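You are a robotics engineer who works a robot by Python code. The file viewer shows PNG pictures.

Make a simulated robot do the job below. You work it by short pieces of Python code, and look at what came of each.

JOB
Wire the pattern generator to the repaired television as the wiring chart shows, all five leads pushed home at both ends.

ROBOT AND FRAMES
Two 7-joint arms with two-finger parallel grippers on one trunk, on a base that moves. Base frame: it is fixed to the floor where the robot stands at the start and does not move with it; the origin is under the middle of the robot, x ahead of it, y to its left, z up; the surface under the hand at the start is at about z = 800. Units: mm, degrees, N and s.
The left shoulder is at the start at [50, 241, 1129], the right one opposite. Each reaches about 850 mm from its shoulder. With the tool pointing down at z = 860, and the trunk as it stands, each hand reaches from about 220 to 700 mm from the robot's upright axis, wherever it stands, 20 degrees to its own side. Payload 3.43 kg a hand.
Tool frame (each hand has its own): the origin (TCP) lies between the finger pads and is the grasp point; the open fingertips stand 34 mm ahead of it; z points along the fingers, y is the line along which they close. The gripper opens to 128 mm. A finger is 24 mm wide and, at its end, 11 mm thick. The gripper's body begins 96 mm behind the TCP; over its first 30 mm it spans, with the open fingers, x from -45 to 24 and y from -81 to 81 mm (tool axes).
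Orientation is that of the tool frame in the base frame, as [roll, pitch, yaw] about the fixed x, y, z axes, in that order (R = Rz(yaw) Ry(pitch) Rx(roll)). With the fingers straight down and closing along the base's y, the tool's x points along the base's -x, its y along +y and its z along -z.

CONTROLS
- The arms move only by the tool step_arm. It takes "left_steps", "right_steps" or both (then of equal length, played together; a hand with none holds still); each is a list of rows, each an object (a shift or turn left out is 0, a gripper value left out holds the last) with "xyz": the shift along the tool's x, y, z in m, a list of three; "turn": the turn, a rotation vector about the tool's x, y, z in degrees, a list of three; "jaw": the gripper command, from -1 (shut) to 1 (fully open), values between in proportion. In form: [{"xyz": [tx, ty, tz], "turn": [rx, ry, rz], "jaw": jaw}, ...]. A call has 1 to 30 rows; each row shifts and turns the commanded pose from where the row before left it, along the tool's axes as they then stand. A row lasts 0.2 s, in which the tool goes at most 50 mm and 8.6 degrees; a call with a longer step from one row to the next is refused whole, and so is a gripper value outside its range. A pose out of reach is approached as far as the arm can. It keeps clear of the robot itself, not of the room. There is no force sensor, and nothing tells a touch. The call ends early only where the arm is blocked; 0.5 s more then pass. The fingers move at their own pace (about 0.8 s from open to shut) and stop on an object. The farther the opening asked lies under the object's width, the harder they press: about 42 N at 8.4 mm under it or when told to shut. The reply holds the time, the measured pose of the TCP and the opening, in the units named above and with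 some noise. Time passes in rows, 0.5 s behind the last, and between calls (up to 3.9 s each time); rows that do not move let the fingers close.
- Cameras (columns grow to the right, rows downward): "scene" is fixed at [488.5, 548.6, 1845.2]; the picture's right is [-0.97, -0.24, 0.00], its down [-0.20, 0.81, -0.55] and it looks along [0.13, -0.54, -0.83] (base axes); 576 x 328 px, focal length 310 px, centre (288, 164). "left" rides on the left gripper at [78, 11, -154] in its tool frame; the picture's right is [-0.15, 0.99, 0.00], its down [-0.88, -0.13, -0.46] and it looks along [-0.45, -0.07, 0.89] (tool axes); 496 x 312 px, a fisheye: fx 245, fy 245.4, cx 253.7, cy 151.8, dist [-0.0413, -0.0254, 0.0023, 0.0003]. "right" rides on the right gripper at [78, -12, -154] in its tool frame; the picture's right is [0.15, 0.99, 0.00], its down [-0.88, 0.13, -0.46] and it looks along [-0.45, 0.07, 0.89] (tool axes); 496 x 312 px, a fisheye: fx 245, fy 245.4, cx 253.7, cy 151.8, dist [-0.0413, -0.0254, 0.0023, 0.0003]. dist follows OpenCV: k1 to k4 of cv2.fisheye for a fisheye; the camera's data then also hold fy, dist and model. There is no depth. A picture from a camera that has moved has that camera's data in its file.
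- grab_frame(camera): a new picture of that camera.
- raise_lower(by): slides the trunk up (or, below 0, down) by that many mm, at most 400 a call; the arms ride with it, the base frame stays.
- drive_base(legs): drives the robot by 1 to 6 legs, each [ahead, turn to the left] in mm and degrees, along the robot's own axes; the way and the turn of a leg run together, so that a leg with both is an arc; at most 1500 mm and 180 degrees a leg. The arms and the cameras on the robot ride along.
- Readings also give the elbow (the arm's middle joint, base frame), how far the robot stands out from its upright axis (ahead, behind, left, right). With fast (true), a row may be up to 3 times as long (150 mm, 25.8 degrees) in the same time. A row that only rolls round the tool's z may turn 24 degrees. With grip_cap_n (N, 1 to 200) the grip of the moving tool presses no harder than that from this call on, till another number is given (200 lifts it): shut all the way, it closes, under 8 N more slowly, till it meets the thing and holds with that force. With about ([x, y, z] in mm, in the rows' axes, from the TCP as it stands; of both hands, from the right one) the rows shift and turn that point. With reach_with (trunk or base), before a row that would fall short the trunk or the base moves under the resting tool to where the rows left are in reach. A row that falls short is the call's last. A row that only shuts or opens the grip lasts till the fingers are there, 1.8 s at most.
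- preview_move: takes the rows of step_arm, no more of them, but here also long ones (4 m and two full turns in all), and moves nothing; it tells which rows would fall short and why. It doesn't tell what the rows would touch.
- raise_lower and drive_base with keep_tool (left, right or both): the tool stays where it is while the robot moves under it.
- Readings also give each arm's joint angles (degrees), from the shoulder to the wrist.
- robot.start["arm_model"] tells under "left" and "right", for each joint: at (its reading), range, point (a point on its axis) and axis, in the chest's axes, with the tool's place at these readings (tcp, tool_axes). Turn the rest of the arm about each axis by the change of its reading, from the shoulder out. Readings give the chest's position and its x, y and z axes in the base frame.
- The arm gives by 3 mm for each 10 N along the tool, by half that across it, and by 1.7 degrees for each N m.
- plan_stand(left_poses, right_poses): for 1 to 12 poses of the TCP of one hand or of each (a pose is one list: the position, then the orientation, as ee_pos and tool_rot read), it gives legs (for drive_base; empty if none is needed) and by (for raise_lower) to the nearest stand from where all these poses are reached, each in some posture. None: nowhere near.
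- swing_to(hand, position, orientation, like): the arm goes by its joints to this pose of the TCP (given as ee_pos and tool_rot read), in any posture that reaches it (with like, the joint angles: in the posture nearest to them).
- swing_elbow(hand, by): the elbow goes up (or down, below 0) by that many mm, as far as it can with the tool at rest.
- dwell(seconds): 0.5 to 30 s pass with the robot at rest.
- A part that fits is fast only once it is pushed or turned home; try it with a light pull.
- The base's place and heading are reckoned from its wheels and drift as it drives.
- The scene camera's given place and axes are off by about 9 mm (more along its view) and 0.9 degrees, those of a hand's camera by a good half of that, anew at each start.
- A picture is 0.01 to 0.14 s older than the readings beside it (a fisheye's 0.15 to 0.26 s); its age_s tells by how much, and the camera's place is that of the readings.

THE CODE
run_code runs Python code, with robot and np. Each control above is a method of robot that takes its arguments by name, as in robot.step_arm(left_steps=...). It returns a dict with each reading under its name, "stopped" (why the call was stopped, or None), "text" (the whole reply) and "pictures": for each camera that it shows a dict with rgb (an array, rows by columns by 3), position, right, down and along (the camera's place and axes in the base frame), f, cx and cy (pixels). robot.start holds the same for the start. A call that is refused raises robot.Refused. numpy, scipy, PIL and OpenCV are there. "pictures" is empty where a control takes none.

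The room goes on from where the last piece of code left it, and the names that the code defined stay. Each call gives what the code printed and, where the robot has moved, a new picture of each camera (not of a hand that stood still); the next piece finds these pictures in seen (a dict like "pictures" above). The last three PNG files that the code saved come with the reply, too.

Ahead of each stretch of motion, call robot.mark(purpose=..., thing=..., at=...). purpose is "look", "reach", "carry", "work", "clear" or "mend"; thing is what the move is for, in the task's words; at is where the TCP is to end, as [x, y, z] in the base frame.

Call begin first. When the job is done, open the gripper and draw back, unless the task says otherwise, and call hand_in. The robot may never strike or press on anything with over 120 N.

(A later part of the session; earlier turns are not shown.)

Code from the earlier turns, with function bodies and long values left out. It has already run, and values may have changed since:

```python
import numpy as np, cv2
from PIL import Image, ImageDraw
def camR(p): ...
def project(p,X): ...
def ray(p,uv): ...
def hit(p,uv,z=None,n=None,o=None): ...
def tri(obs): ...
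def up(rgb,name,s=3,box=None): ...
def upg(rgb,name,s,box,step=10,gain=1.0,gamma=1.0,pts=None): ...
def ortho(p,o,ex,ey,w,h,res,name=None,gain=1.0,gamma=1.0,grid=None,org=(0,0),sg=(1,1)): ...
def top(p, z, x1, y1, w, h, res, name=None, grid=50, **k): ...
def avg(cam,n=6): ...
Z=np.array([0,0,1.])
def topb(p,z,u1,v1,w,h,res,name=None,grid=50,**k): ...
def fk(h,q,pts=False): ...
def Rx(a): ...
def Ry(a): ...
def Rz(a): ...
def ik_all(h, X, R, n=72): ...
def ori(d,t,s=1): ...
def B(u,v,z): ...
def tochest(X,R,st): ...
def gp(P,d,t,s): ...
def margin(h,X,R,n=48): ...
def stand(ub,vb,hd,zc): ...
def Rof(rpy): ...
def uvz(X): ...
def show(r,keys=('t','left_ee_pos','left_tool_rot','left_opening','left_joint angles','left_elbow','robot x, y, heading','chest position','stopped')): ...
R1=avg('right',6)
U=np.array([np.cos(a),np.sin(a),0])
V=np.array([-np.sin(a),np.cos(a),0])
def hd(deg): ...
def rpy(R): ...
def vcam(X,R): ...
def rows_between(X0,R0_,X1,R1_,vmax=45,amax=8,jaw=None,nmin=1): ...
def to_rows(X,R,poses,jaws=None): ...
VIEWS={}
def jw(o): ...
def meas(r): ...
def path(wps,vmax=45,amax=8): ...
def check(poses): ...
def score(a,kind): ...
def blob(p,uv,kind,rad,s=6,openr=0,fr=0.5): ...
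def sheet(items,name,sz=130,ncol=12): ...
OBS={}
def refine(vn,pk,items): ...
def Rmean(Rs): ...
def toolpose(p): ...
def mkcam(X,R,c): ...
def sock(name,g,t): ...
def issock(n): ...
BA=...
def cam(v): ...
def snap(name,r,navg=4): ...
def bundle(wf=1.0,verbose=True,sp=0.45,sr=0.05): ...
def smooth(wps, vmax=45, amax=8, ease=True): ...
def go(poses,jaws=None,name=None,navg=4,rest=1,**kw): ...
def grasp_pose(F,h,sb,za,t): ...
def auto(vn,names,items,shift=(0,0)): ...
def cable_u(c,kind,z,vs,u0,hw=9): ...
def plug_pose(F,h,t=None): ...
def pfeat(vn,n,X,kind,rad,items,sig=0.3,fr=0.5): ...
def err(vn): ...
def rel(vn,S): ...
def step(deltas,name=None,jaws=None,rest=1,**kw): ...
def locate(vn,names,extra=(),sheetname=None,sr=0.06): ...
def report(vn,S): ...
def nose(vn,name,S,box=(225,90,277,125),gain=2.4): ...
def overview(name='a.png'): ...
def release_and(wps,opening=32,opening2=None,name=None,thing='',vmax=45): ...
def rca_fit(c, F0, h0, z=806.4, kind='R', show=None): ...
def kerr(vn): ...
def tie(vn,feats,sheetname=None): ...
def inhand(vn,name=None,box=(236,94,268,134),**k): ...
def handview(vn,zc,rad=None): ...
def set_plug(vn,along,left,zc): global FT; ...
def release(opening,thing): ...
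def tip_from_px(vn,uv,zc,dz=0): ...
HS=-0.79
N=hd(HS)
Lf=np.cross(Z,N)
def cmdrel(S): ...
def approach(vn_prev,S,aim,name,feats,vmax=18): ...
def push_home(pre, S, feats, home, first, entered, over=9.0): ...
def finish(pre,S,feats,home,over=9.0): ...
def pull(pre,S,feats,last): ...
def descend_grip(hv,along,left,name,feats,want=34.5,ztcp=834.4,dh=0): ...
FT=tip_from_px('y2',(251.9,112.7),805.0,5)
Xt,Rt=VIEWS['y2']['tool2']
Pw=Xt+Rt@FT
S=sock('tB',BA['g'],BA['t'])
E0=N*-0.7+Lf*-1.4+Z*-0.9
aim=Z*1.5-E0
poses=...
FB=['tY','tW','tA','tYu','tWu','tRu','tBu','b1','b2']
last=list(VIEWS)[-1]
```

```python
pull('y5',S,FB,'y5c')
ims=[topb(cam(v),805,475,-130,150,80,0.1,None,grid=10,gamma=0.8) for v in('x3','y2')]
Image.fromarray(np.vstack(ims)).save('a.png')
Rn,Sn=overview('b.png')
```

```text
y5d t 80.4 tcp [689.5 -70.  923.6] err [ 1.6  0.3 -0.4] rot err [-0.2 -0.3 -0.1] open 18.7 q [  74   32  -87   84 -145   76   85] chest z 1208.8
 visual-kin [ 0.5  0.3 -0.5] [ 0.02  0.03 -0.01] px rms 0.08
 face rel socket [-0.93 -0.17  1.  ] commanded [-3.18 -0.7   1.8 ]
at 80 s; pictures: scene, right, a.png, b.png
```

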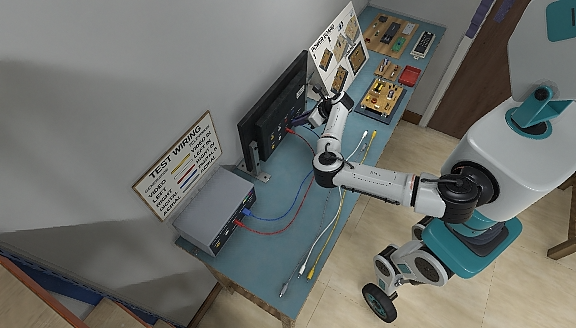

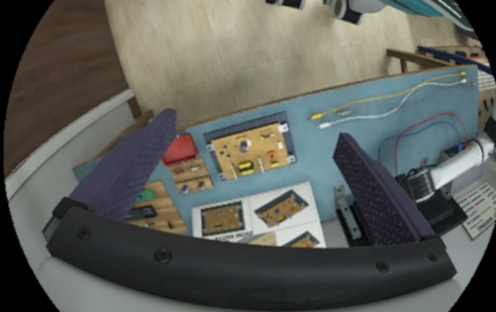

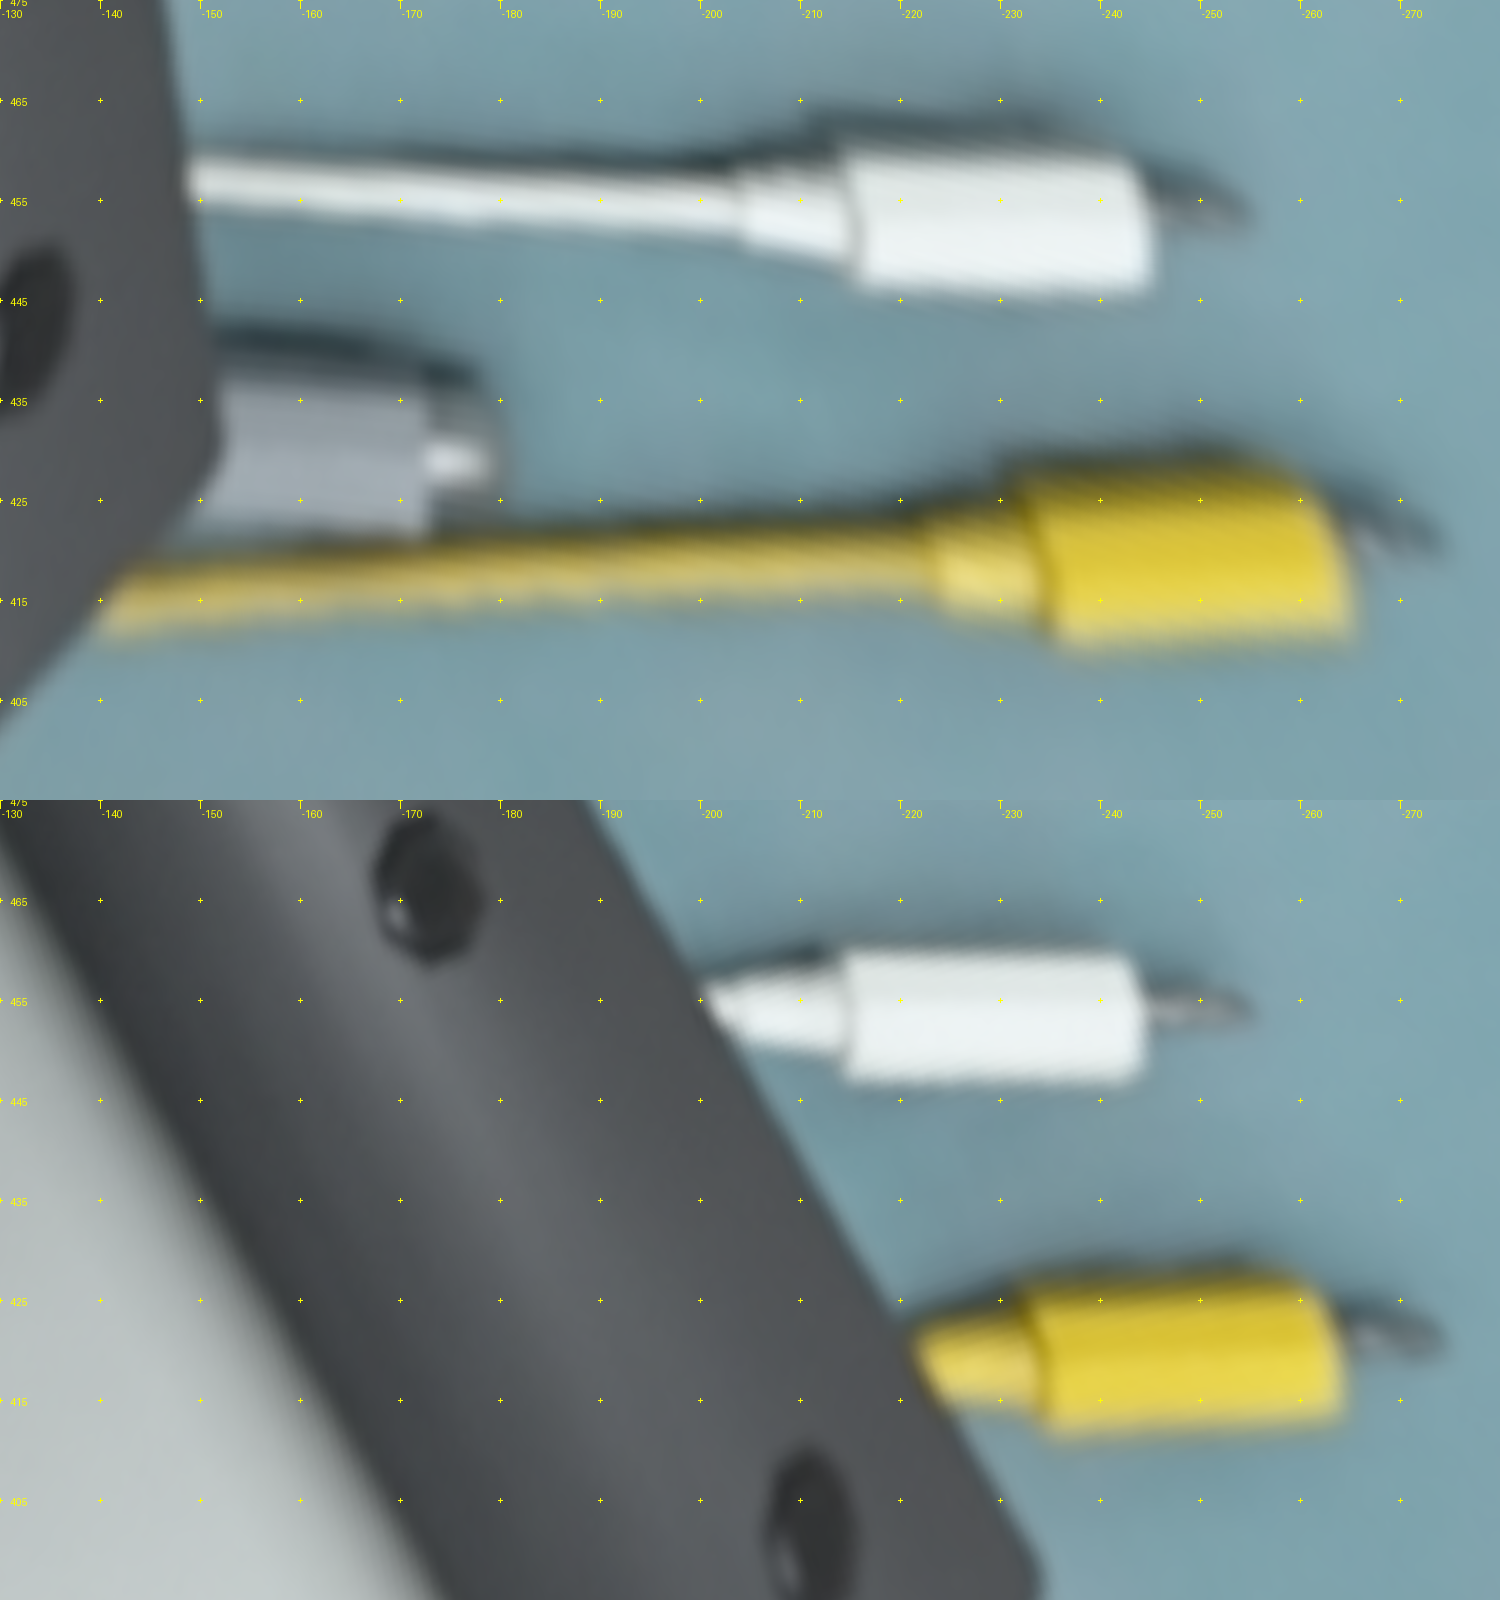

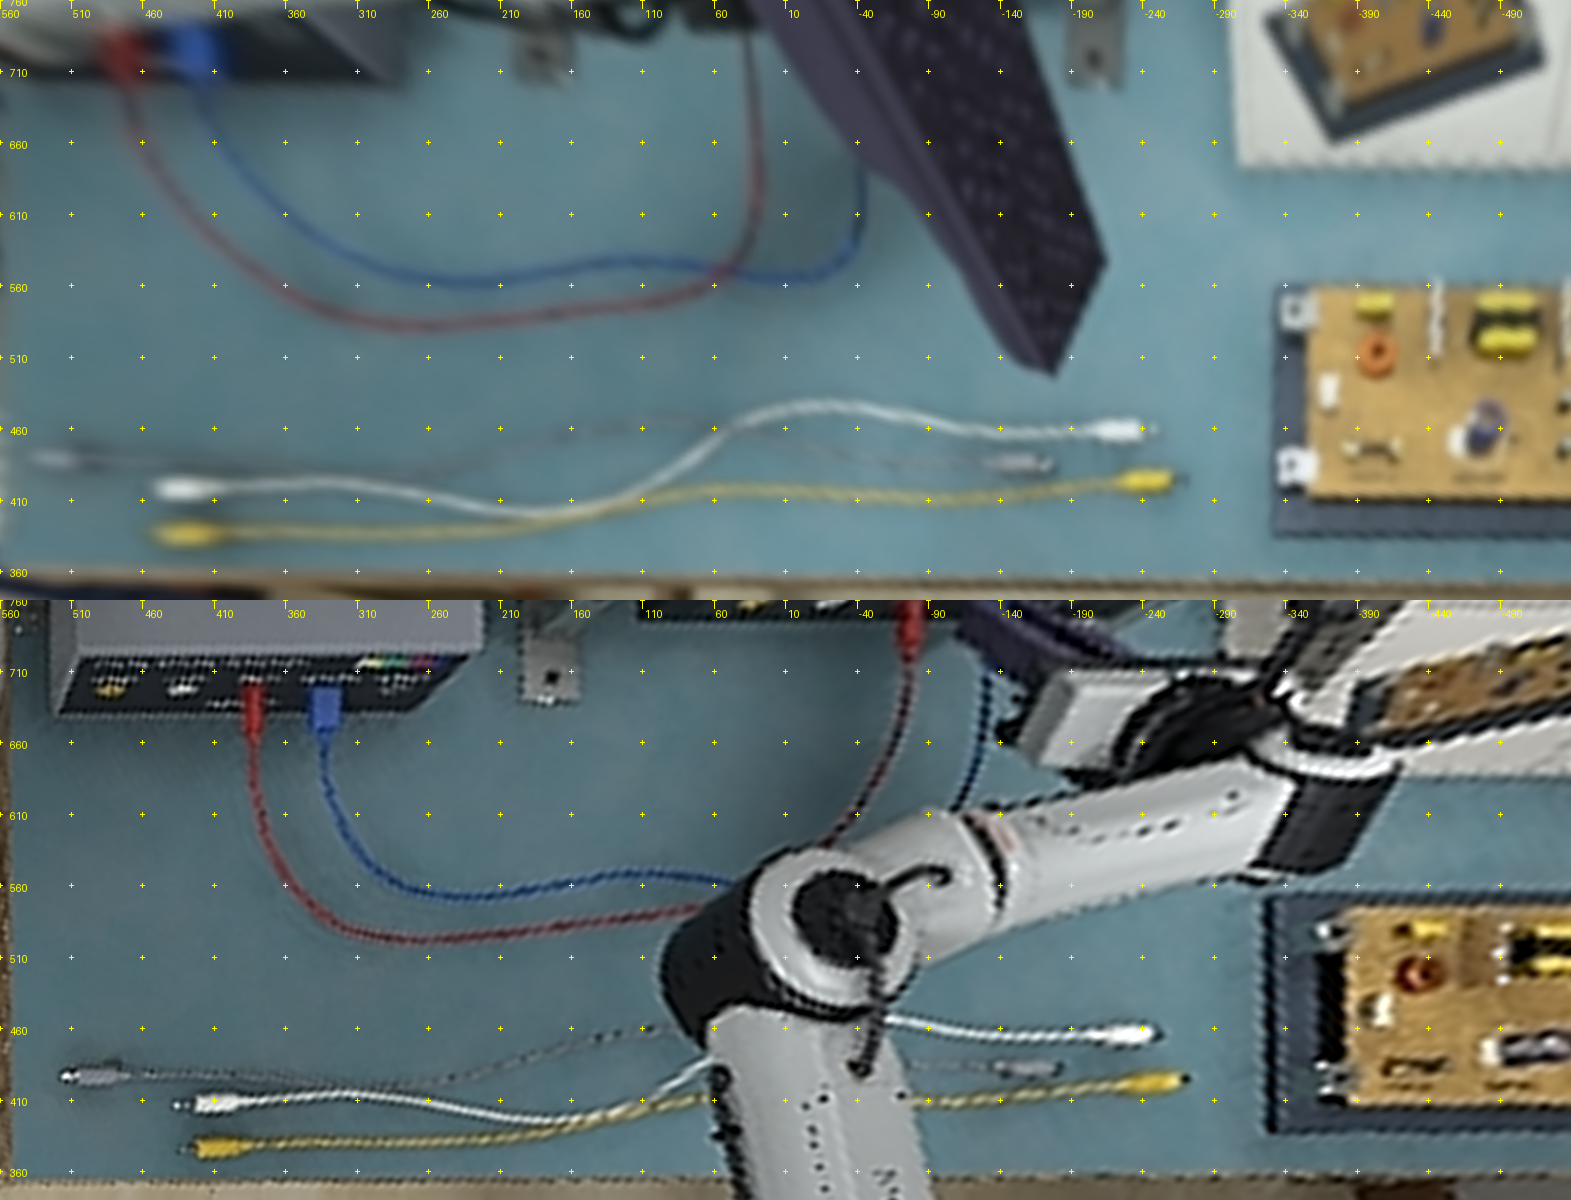

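```python
X1,R1_=release(31,'blue plug in television DIGITAL B')
Xg,Rg=grasp_pose(B(453.6,-242,0),-90.3,20.8,800.8,42)
robot.mark(purpose='reach',thing='white lead, television end',at=Xg.round().tolist())
poses=smooth([(X1-N*28+Z*30,R1_),(B(540,-150,925),ori(hd(-50),42)),(Xg+Z*42,Rg),(Xg+Z*18,Rg)])
if check(poses):
    r=go(poses,[None]*4+[jw(24)]+[None]*(len(poses)-5),'a1',rest=2); tie('a1',['b2','s2l','tA'],'b.png')
    im,o,d,l=handview('a1',805); im.save('a.png'); print(uvz(o),np.degrees(np.arctan2(d@V,d@U)))
```

```text
None t 81.2 tcp [688.1 -70.7 923.8] err [-1.7 -0.4 -0.2] rot err [ 0.2 -0.1 -0.1] open 30.6 q [  75   32  -87   84 -145   77   84] chest z 1209.5
a1 t 84.7 tcp [ 452.3 -205.9  855.6] err [-1.4  1.5  3.5] rot err [-0.1 -0.3  0.1] open 23.6 q [  77   34 -106   98 -110   27    7] chest z 1208.2
 visual-kin [-7.1  1.4  5.5] [-0.01 -0.01  0.01] px rms 3.82
[ 445.2 -204.5  805. ] -90.19872061719335
at 85 s; pictures: scene, left, b.png, a.png
```

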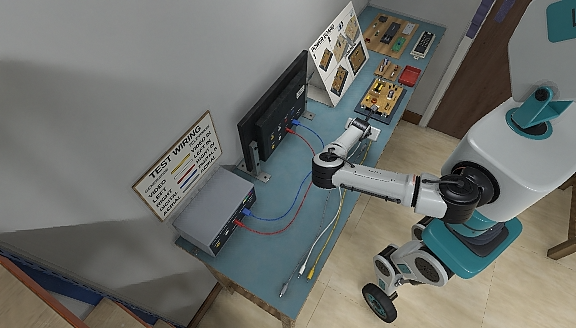

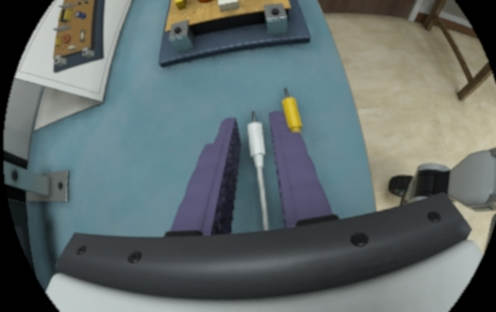

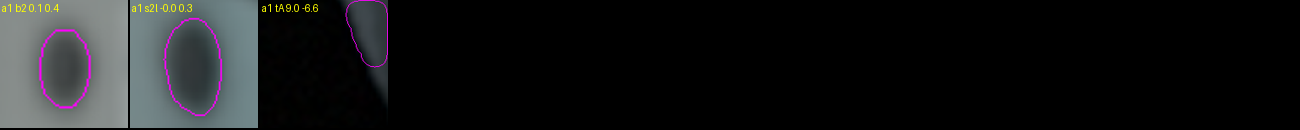

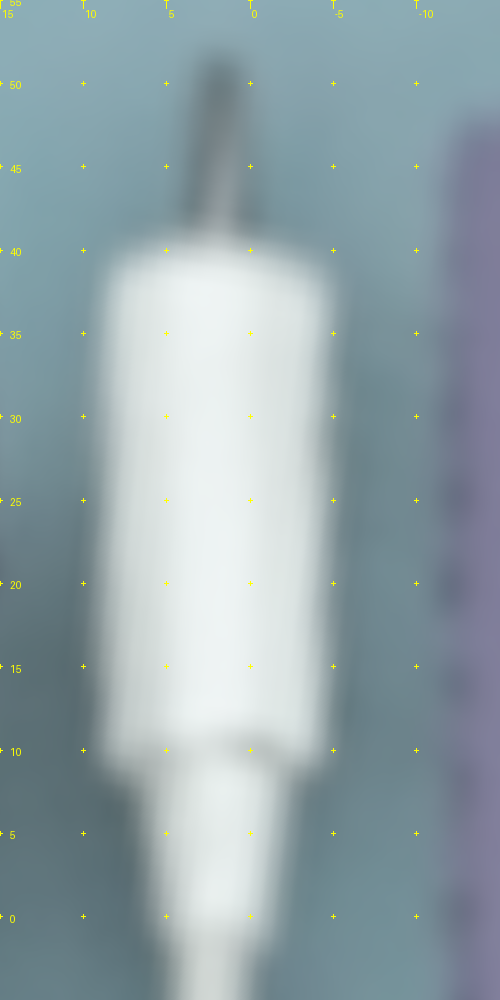

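```python
def tie(vn,feats,sheetname=None,tol=3.0):
    items=[]; VIEWS[vn].pop('tool2',None); c=cam(vn)
    for k in list(OBS):
        if k[0]==vn: del OBS[k]
    for f in feats:
        X=sock(f,BA['g'],BA['t']) if issock(f) else BA['pts'][f]; uv=project(c,X)
        if not(8<uv[1]<304 and np.hypot(uv[0]-253.7,uv[1]-151.8)<243 and 8<uv[0]<488): continue
        if issock(f): auto(vn,[f],items)
        else:
            sc=245/np.linalg.norm(X-c['position']); kind,rad={'b':('K',4.0),'s':('K',6),'cY':('Y',6.5),'cB':('B',6.5)}[f if f[0]=='c' else f[0]]
            pfeat(vn,f,X,kind,rad*sc+2.5,items,0.25,fr=.55 if f=='cB' else .5)
        if (vn,f) in OBS and np.linalg.norm(OBS[(vn,f)][0]-uv)>tol: print(' dropped',f); del OBS[(vn,f)]
    if sheetname and items: sheet(items,sheetname,ncol=10,sz=130)
    if any(k[0]==vn for k in OBS): locate(vn,[])
tie('a1',['b2','s2l'])
im,o,d,l=handview('a1',805); im.save('a.png'); print(uvz(o))
```

```text
visual-kin [ 0.2 -0.4 -0. ] [-0.  0. -0.] px rms 0.04
[ 452.5 -206.3  805. ]
at 85 s; pictures: a.png
```

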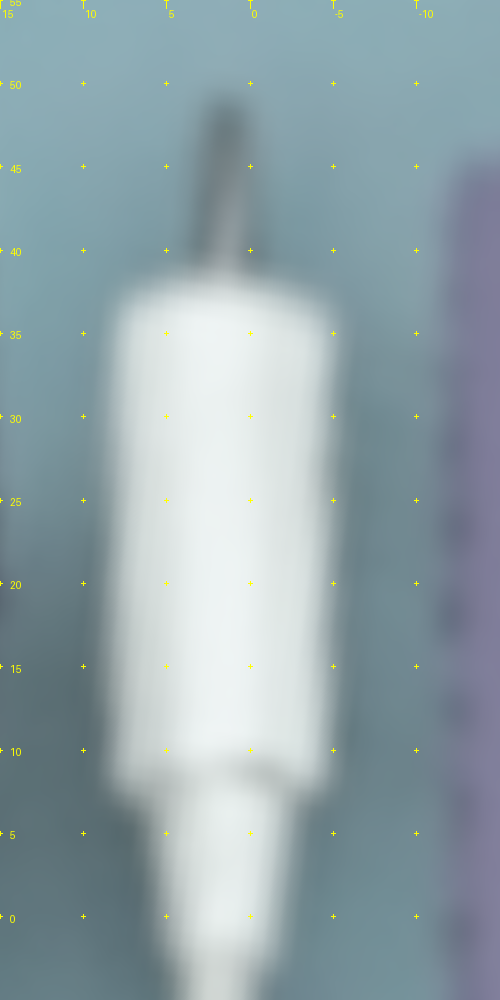

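```python
descend_grip('a1',36.0,1.6,'a2',['b2','s2l'],want=34.6,ztcp=835.2)
```

```text
a2 t 86.8 tcp [ 452.9 -207.5  833.1] err [-2.5  1.3  1.4] rot err [-0.2 -0.2  0.1] open 10.5 q [  75   32 -107   95 -111   25    6] chest z 1208.2
 visual-kin [-0.2 -0.2 -0.2] [ 0.  0. -0.] px rms 0.01
at 87 s; pictures: scene, left, a.png
```

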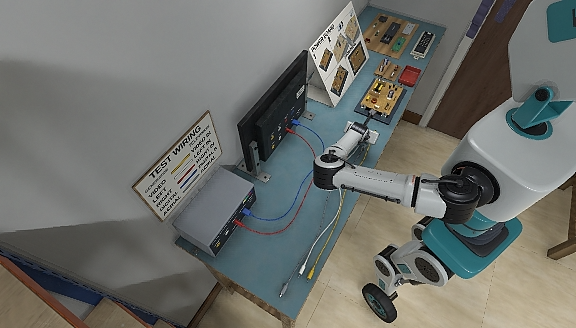

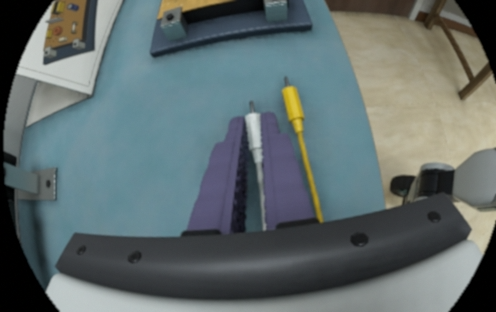

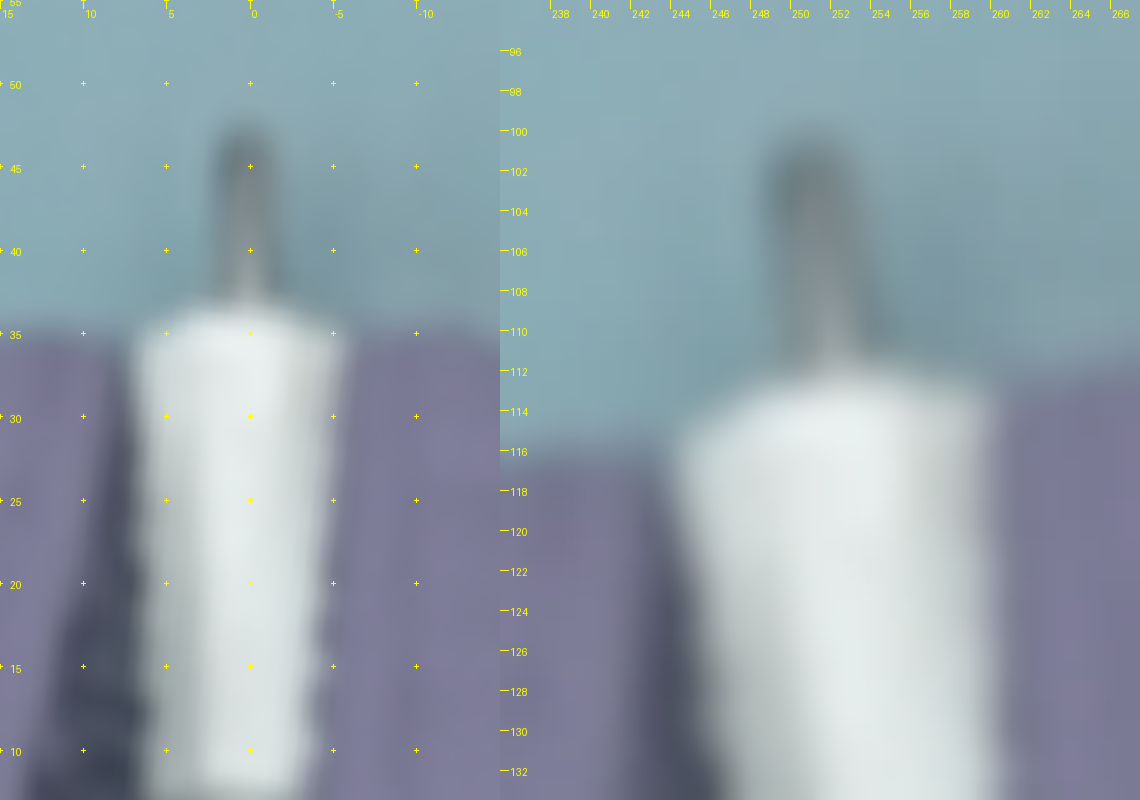

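```python
FT=tip_from_px('a2',(250.8,99.7),806.0); print(FT)
Xt,Rt=VIEWS['a2']['tool2']; Pw=Xt+Rt@FT
S=sock('tW',BA['g'],BA['t'])
robot.mark(purpose='carry',thing='white lead to television LEFT IN',at=plug_pose(S-N*5,HS)[0].round().tolist())
aim=Z*2.0
poses=smooth([plug_pose(Pw+Z*40+V*5,-88),plug_pose(B(560,-70,905),-40),plug_pose(S-N*65+Z*6,HS),plug_pose(S-N*35+aim,HS),plug_pose(S-N*6+aim,HS)],vmax=40)
FW=['tY','tA','tYu','tWu','tRu','tBu','b1','b2']
if check(poses):
    r=go(poses,None,'a3',rest=2); tie('a3',FW,'b.png'); report('a3',S)
    Image.fromarray(np.hstack([inhand('a2'),inhand('a3',box=(232,86,272,126),gain=1.3,pts=[project(cam('a3'),S)])])).save('a.png')
```

```text
[17.48086402 -0.08271902 52.18818256]
a3 t 90.7 tcp [673.7  32.5 923.1] err [0.4 1.8 0.7] rot err [-0.2  0.1 -0.2] open 10.5 q [  71   51  -85  101 -146   74   84] chest z 1207.8
 visual-kin [-0.3 -0.5 -0.6] [-0.05 -0.01  0.02] px rms 0.1
 face rel socket [-5.97  1.1   2.06] commanded [-6.  0.  2.]
at 91 s; pictures: scene, left, b.png, a.png
```

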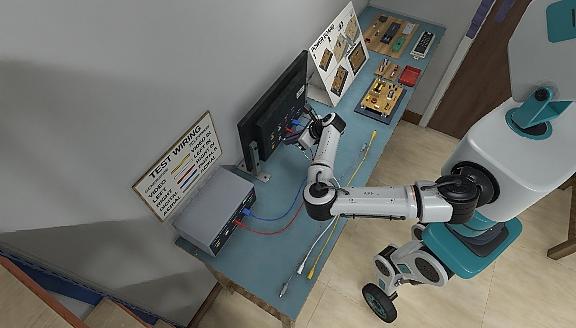

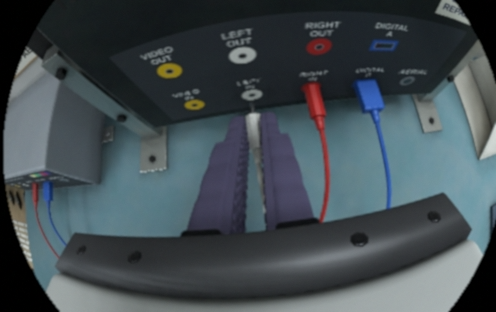

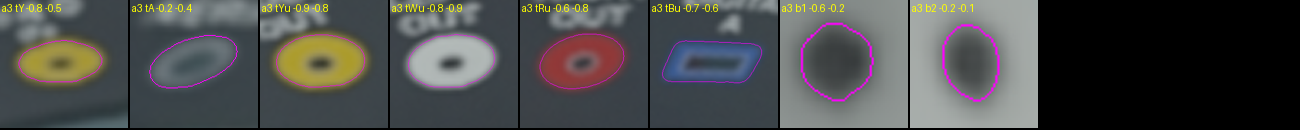

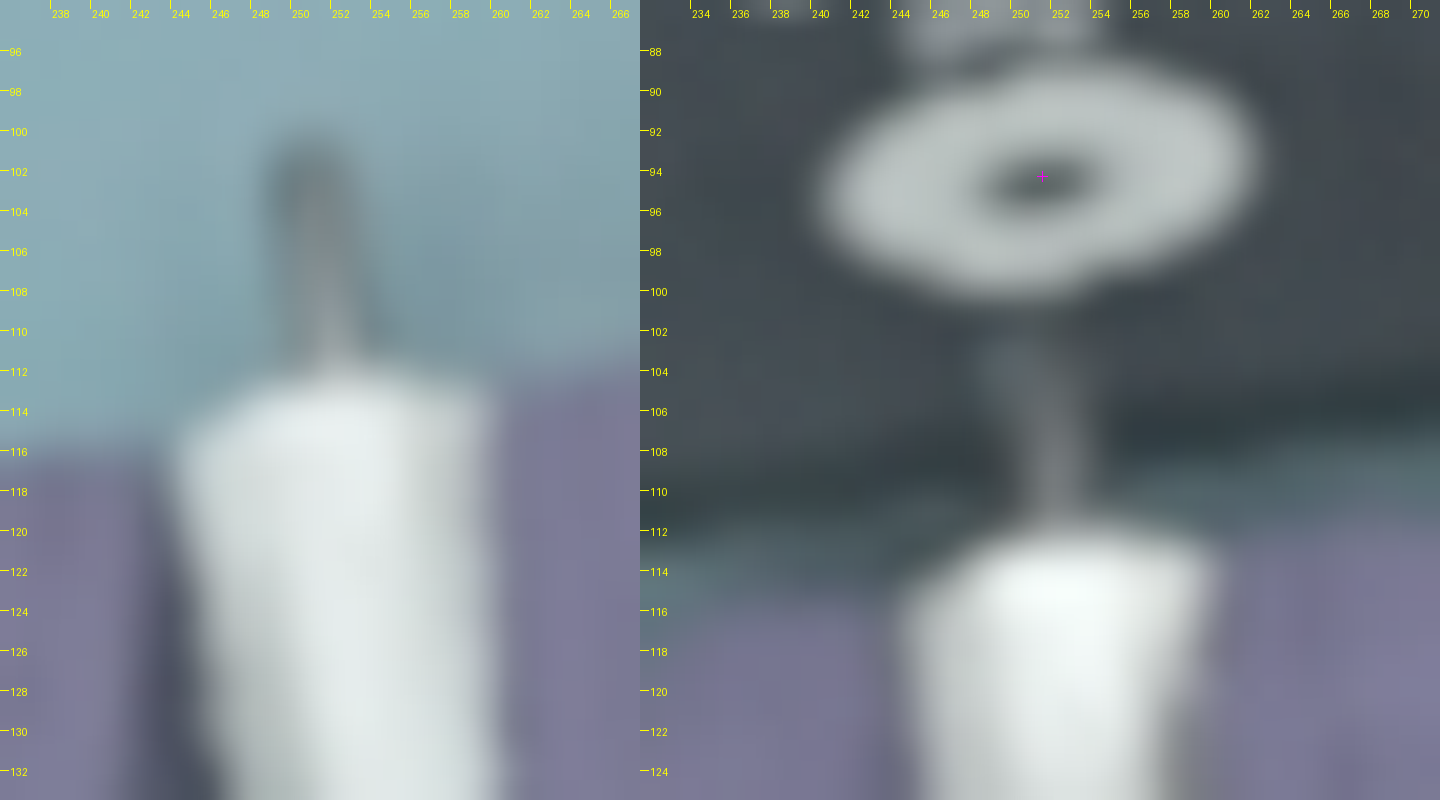

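```python
def align_push(pre,prev,S,feats,aim,contact,home,over=10.5,tol=0.9):
    cur=rel(prev,S); dl=np.array([contact-2.0-cur[0],aim[0]-cur[1],aim[1]-cur[2]])
    if dl[0]>1.0 or np.abs(dl[1:]).max()>0.6:
        dl[0]=max(dl[0],0)
        step([(dl[0]*.35,dl[1]*.6,dl[2]*.6),(dl[0]*.35,dl[1]*.4,dl[2]*.4),(dl[0]*.3,0,0)],pre+'0',rest=2); tie(pre+'0',feats); report(pre+'0',S); prev=pre+'0'
    cur=rel(prev,S); e=np.array([aim[0]-cur[1],aim[1]-cur[2]])
    if np.abs(e).max()>tol+0.4: print('not aligned'); return False
    tot=contact+5.5-cur[0]
    if not push_home(pre,S,feats,home,[(tot*.16,e[0]*.8,e[1]*.8),(tot*.22,0,0),(tot*.28,0,0),(tot*.34,0,0)],contact+1.3,over): return False
    last=pre+'c'
    if abs(rel(last,S)[0]-rel(pre+'b',S)[0])>0.5:
        if cmdrel(S)[0]-rel(last,S)[0]>10.5: print('check'); return False
        step([(1.2,0,0),(1.2,0,0)],pre+'e',rest=2); tie(pre+'e',feats); report(pre+'e',S)
        if abs(rel(pre+'e',S)[0]-rel(last,S)[0])>0.5: print('still moving'); return False
        last=pre+'e'
    if rel(last,S)[0]<home-1.2: print('short'); return False
    pull(pre,S,feats,last); return True
robot.mark(purpose='work',thing='white plug into television LEFT IN',at=plug_pose(S+N*13,HS)[0].round().tolist())
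ok=align_push('a4','a3',S,FW,(-0.2,1.7),0.5,13.6); print(ok)
if not ok: inhand(list(VIEWS)[-1],'a.png',box=(232,88,272,140),gain=1.3)
```

```text
a40 t 91.8 tcp [675.8  31.  922.7] err [-1.9  1.7  0.6] rot err [-0.3  0.2 -0.2] open 10.5 q [  71   50  -85  101 -146   74   84] chest z 1207.8
 visual-kin [ 0.  -0.8 -0.5] [ 0.   -0.01 -0.01] px rms 0.08
 face rel socket [-3.52 -0.72  1.7 ] commanded [-1.53 -1.3   1.64]
a4a t 93.1 tcp [683.5  31.3 922.6] err [-3.7  1.7  0.6] rot err [-0.1  0.5 -0. ] open 10.5 q [  72   50  -85   98 -144   74   82] chest z 1207.8
 visual-kin [ 0.1 -0.5 -0.3] [-0.01 -0.01 -0.04] px rms 0.12
 face rel socket [4.18 0.12 1.53] commanded [ 7.99 -0.88  1.64]
a4b t 94.8 tcp [693.4  30.7 921.9] err [-7.4  1.3 -0.1] rot err [0.  0.5 0.3] open 10.5 q [  72   49  -85   96 -144   73   81] chest z 1208.0
 visual-kin [-0.1 -0.4  0.3] [-0.02 -0.01 -0.04] px rms 0.12
 face rel socket [13.84  0.09  1.39] commanded [21.6  -0.88  1.64]
a4c t 95.7 tcp [693.6  30.  921.9] err [-10.2   0.6  -0.2] rot err [0.1 0.7 0.2] open 10.5 q [  72   48  -85   96 -144   73   80] chest z 1207.9
 visual-kin [-0.2  0.2  0.4] [-0.05 -0.02  0.  ] px rms 0.13
 face rel socket [13.88  0.04  1.25] commanded [24.6  -0.88  1.64]
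a4d t 96.8 tcp [692.5  30.8 921.9] err [ 1.7  1.2 -0.1] rot err [-0.3 -0.4  0.2] open 10.5 q [  71   49  -85   97 -146   73   82] chest z 1208.6
 visual-kin [ 0.3 -0.3 -0.3] [ 0.    0.02 -0.06] px rms 0.12
 face rel socket [13.78  0.06  1.56] commanded [11.58 -0.88  1.64]
True
at 97 s; pictures: scene, left, a.png
```

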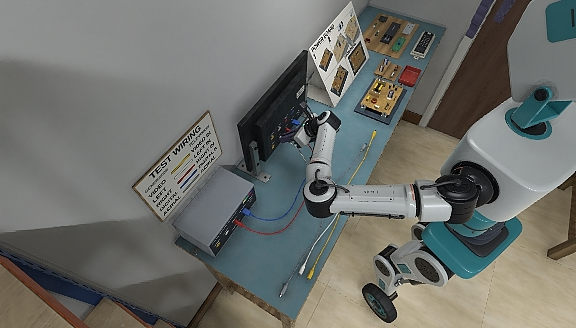

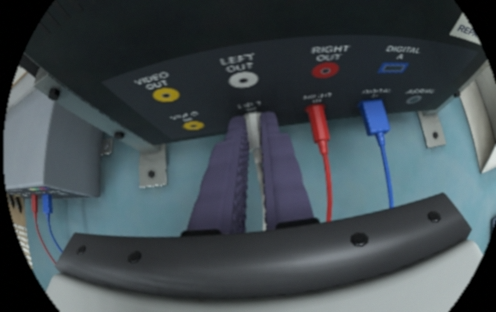

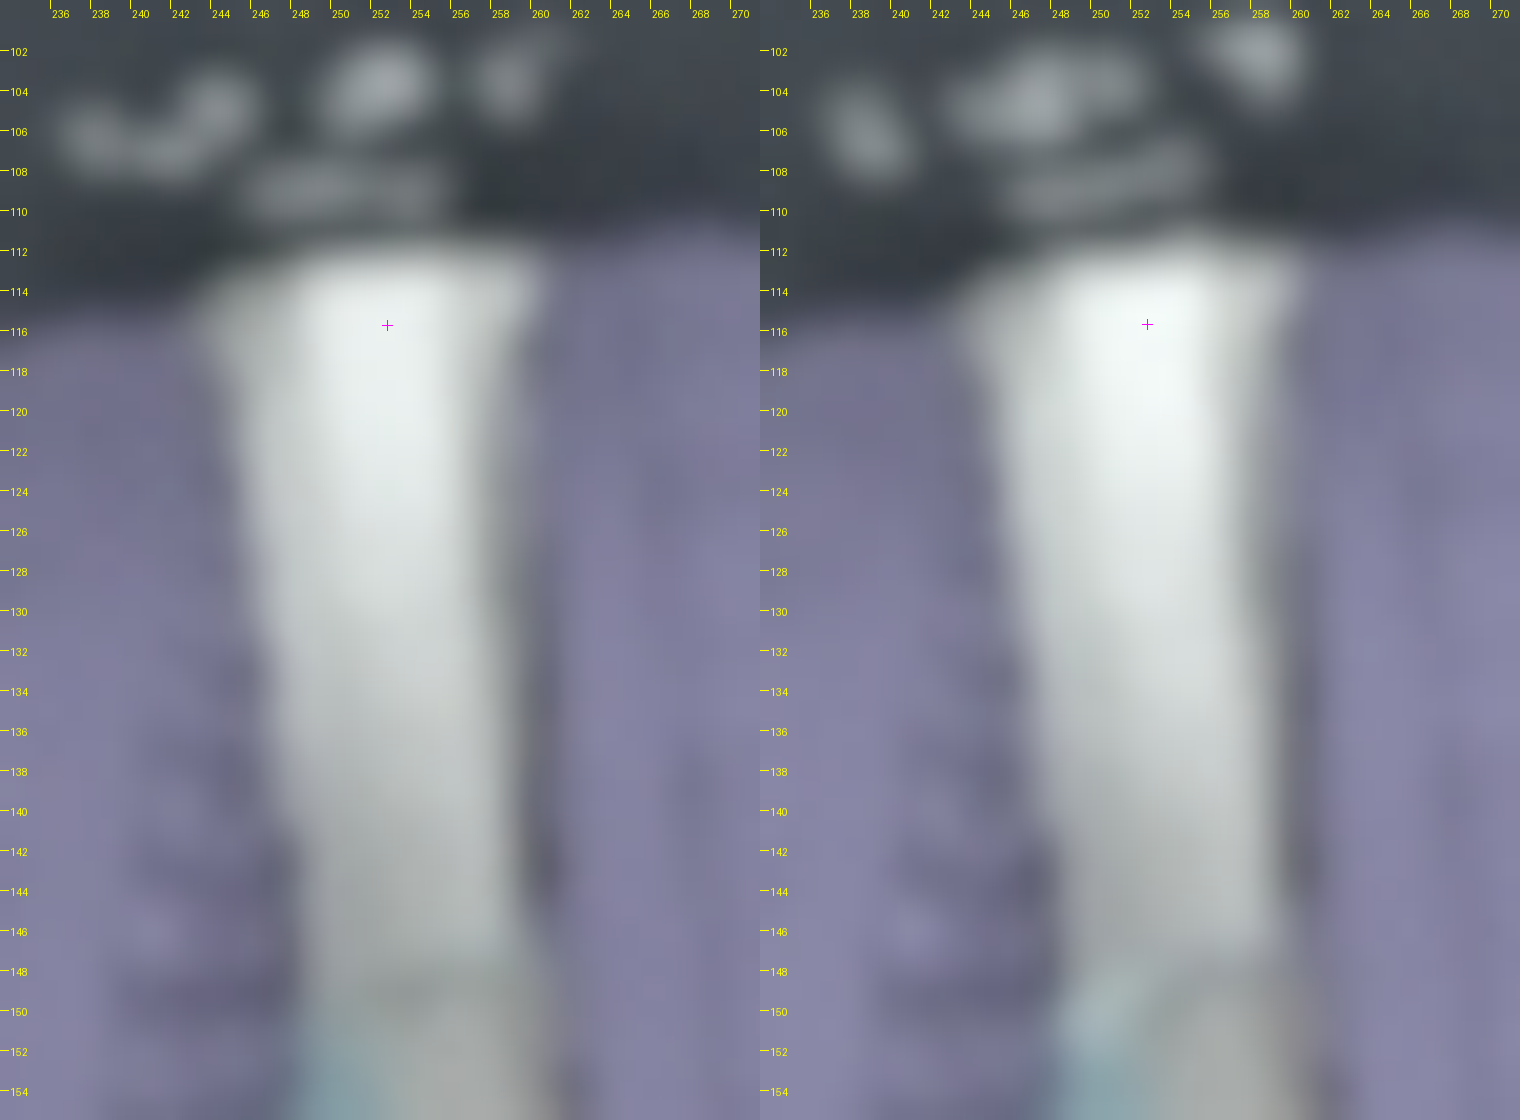

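```python
Rn,Sn=overview('b.png')
uv0=project(R1,B(424,-243,805)); c0=blob(R1,uv0,'Y',7)[0]; c1=blob(Rn,uv0,'Y',7)[0]; sh=hit(Rn,c1,z=805)-hit(R1,c0,z=805); print('yellow plug shift',uvz(sh))
if np.linalg.norm(sh)<3:
    X1,R1_=release(24,'white plug in television LEFT IN')
    Xg,Rg=grasp_pose(B(420.5,-261.5,0),-87.5,20.8,800.8,42)
    robot.mark(purpose='reach',thing='yellow lead, television end',at=Xg.round().tolist())
    poses=smooth([(X1-N*30+Z*30,R1_),(B(540,-90,935),ori(hd(-45),42)),(Xg+Z*42,Rg),(Xg+Z*18,Rg)])
    if check(poses):
        r=go(poses,None,'b1v',rest=2); tie('b1v',['b2','s2l'])
        im,o,d,l=handview('b1v',805); im.save('a.png'); print(uvz(o),np.degrees(np.arctan2(d@V,d@U)))
```

```text
yellow plug shift [-0.7  1.   0. ]
None t 97.5 tcp [690.6  31.  922.4] err [-2.2  1.4  0.4] rot err [-0.1  0.2  0.2] open 25.0 q [  71   49  -84   97 -145   73   82] chest z 1206.7
b1v t 100.9 tcp [ 418.4 -226.8  852.2] err [-0.6  0.1  0.1] rot err [ 0.1 -0.  -0. ] open 25.0 q [  72   30 -101  101 -125   34   22] chest z 1209.6
 visual-kin [0.7 0.  1.2] [-0.   -0.01 -0.  ] px rms 0.05
[ 419.1 -226.8  805. ] -87.53099732913105
at 101 s; pictures: scene, left, b.png, a.png
```

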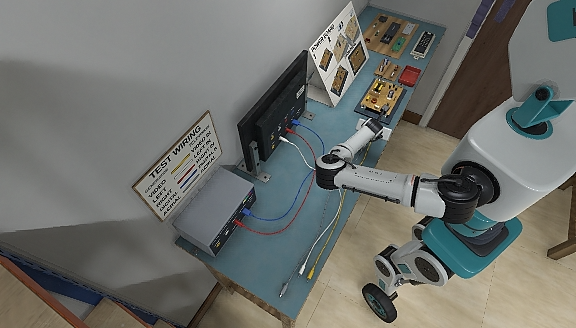

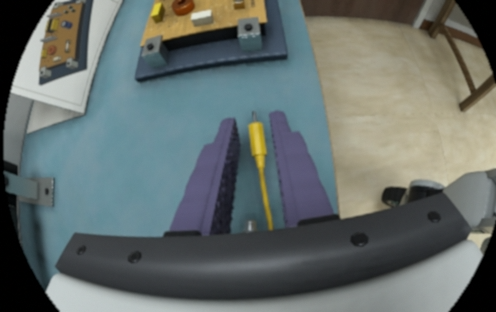

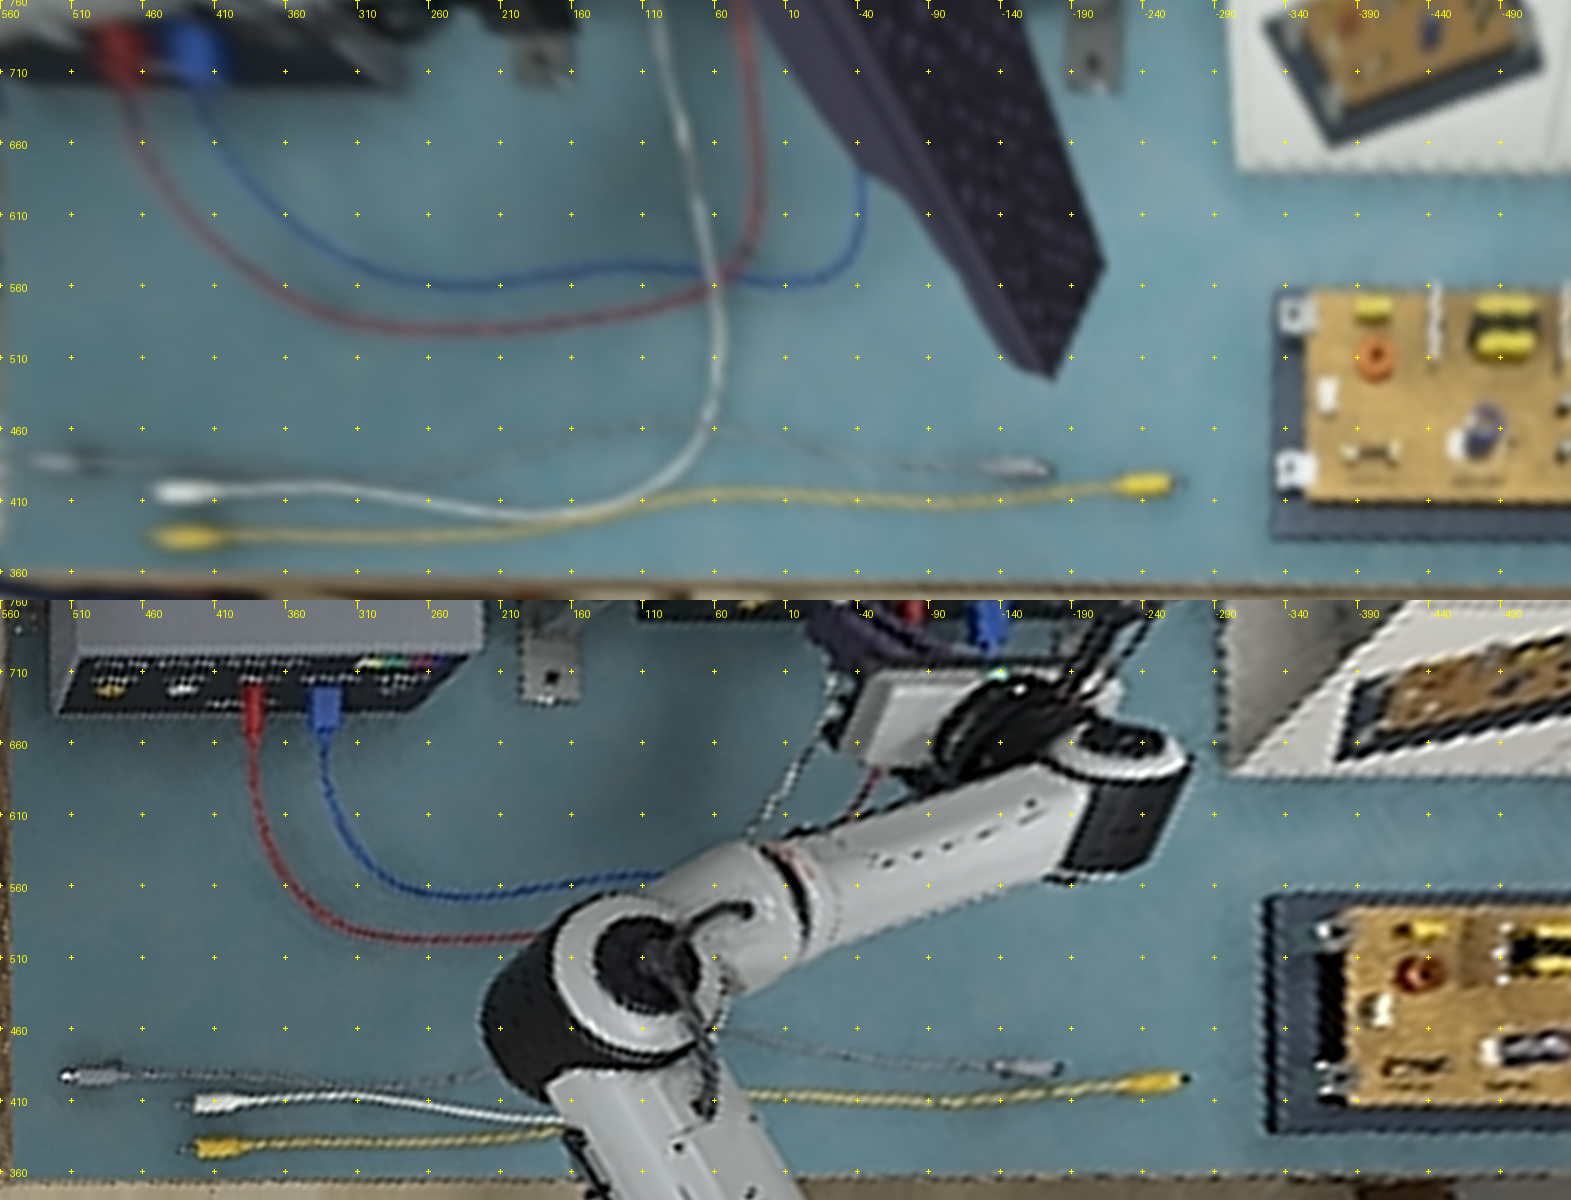

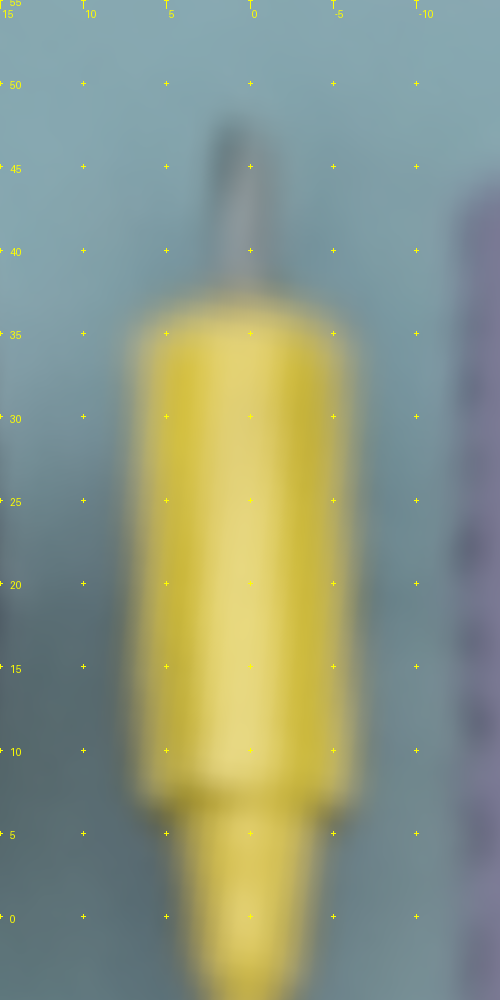

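```python
descend_grip('b1v',34.9,0.3,'b2v',['b2','s2l'],want=34.6,ztcp=834.4)
```

```text
b2v t 102.7 tcp [ 418.2 -227.3  834.6] err [-1.1 -0.1  0.9] rot err [ 0.1 -0.1 -0.1] open 10.8 q [  71   30 -102  100 -127   32   23] chest z 1206.9
 visual-kin [0.2 0.3 0.2] [-0. -0.  0.] px rms 0.01
at 103 s; pictures: scene, left, a.png
```

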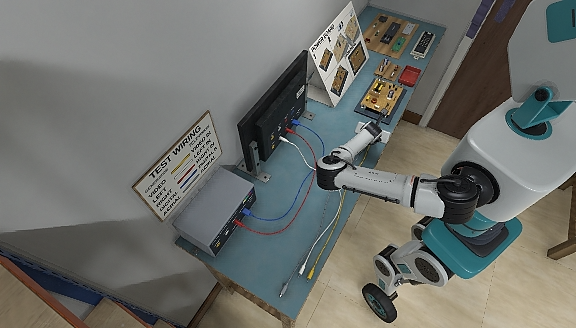

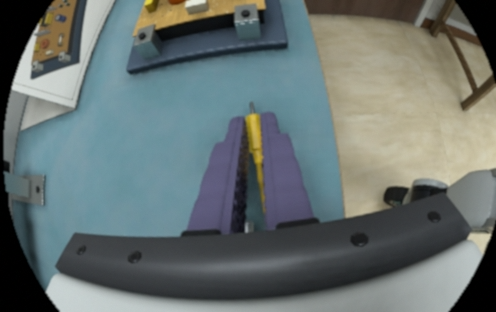

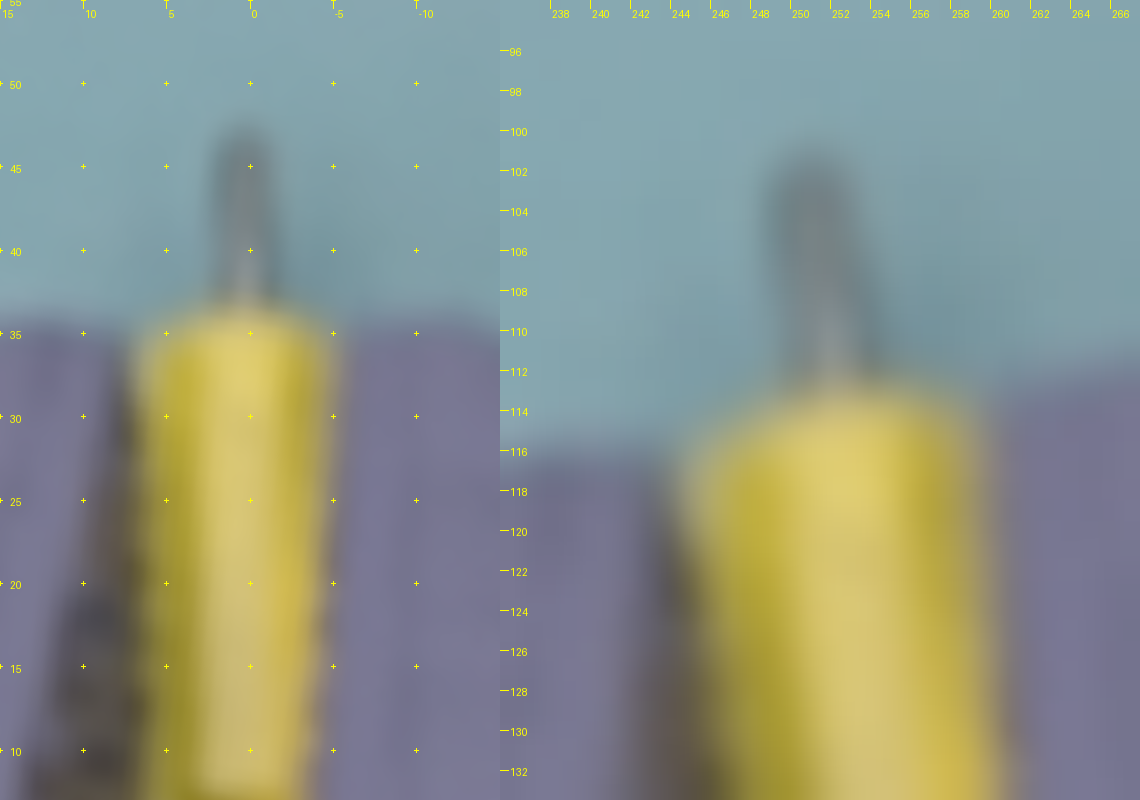

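```python
FT=tip_from_px('b2v',(250.9,100.6),806.0); print(FT)
Xt,Rt=VIEWS['b2v']['tool2']; Pw=Xt+Rt@FT
S=sock('tY',BA['g'],BA['t'])
robot.mark(purpose='carry',thing='yellow lead to television VIDEO IN',at=plug_pose(S-N*5,HS)[0].round().tolist())
aim=Z*1.8+Lf*-0.8
poses=smooth([plug_pose(Pw+Z*65+V*15,-86),plug_pose(B(540,-50,925),-42),plug_pose(S-N*70+Z*14,HS),plug_pose(S-N*35+aim,HS),plug_pose(S-N*5.5+aim,HS)],vmax=40)
FY=['tA','tYu','tWu','tRu','tBu','b1','b2','s1l','cB']
if check(poses):
    r=go(poses,None,'b3',rest=2); tie('b3',FY,'b.png'); report('b3',S)
    Image.fromarray(np.hstack([inhand('b2v'),inhand('b3',box=(232,86,272,126),gain=1.3,pts=[project(cam('b3'),S)])])).save('a.png')
```

```text
[16.39771049 -0.19367022 53.39956403]
b3 t 106.4 tcp [674.4  80.1 925.4] err [-0.1  0.4  1.6] rot err [-0.2 -0.   0.1] open 10.8 q [  71   59  -86  105 -145   71   82] chest z 1208.5
 visual-kin [-0.4  0.3 -0.3] [0.03 0.03 0.04] px rms 0.21
 face rel socket [-5.96 -0.05  3.11] commanded [-5.5 -0.8  1.8]
at 106 s; pictures: scene, left, b.png, a.png
```

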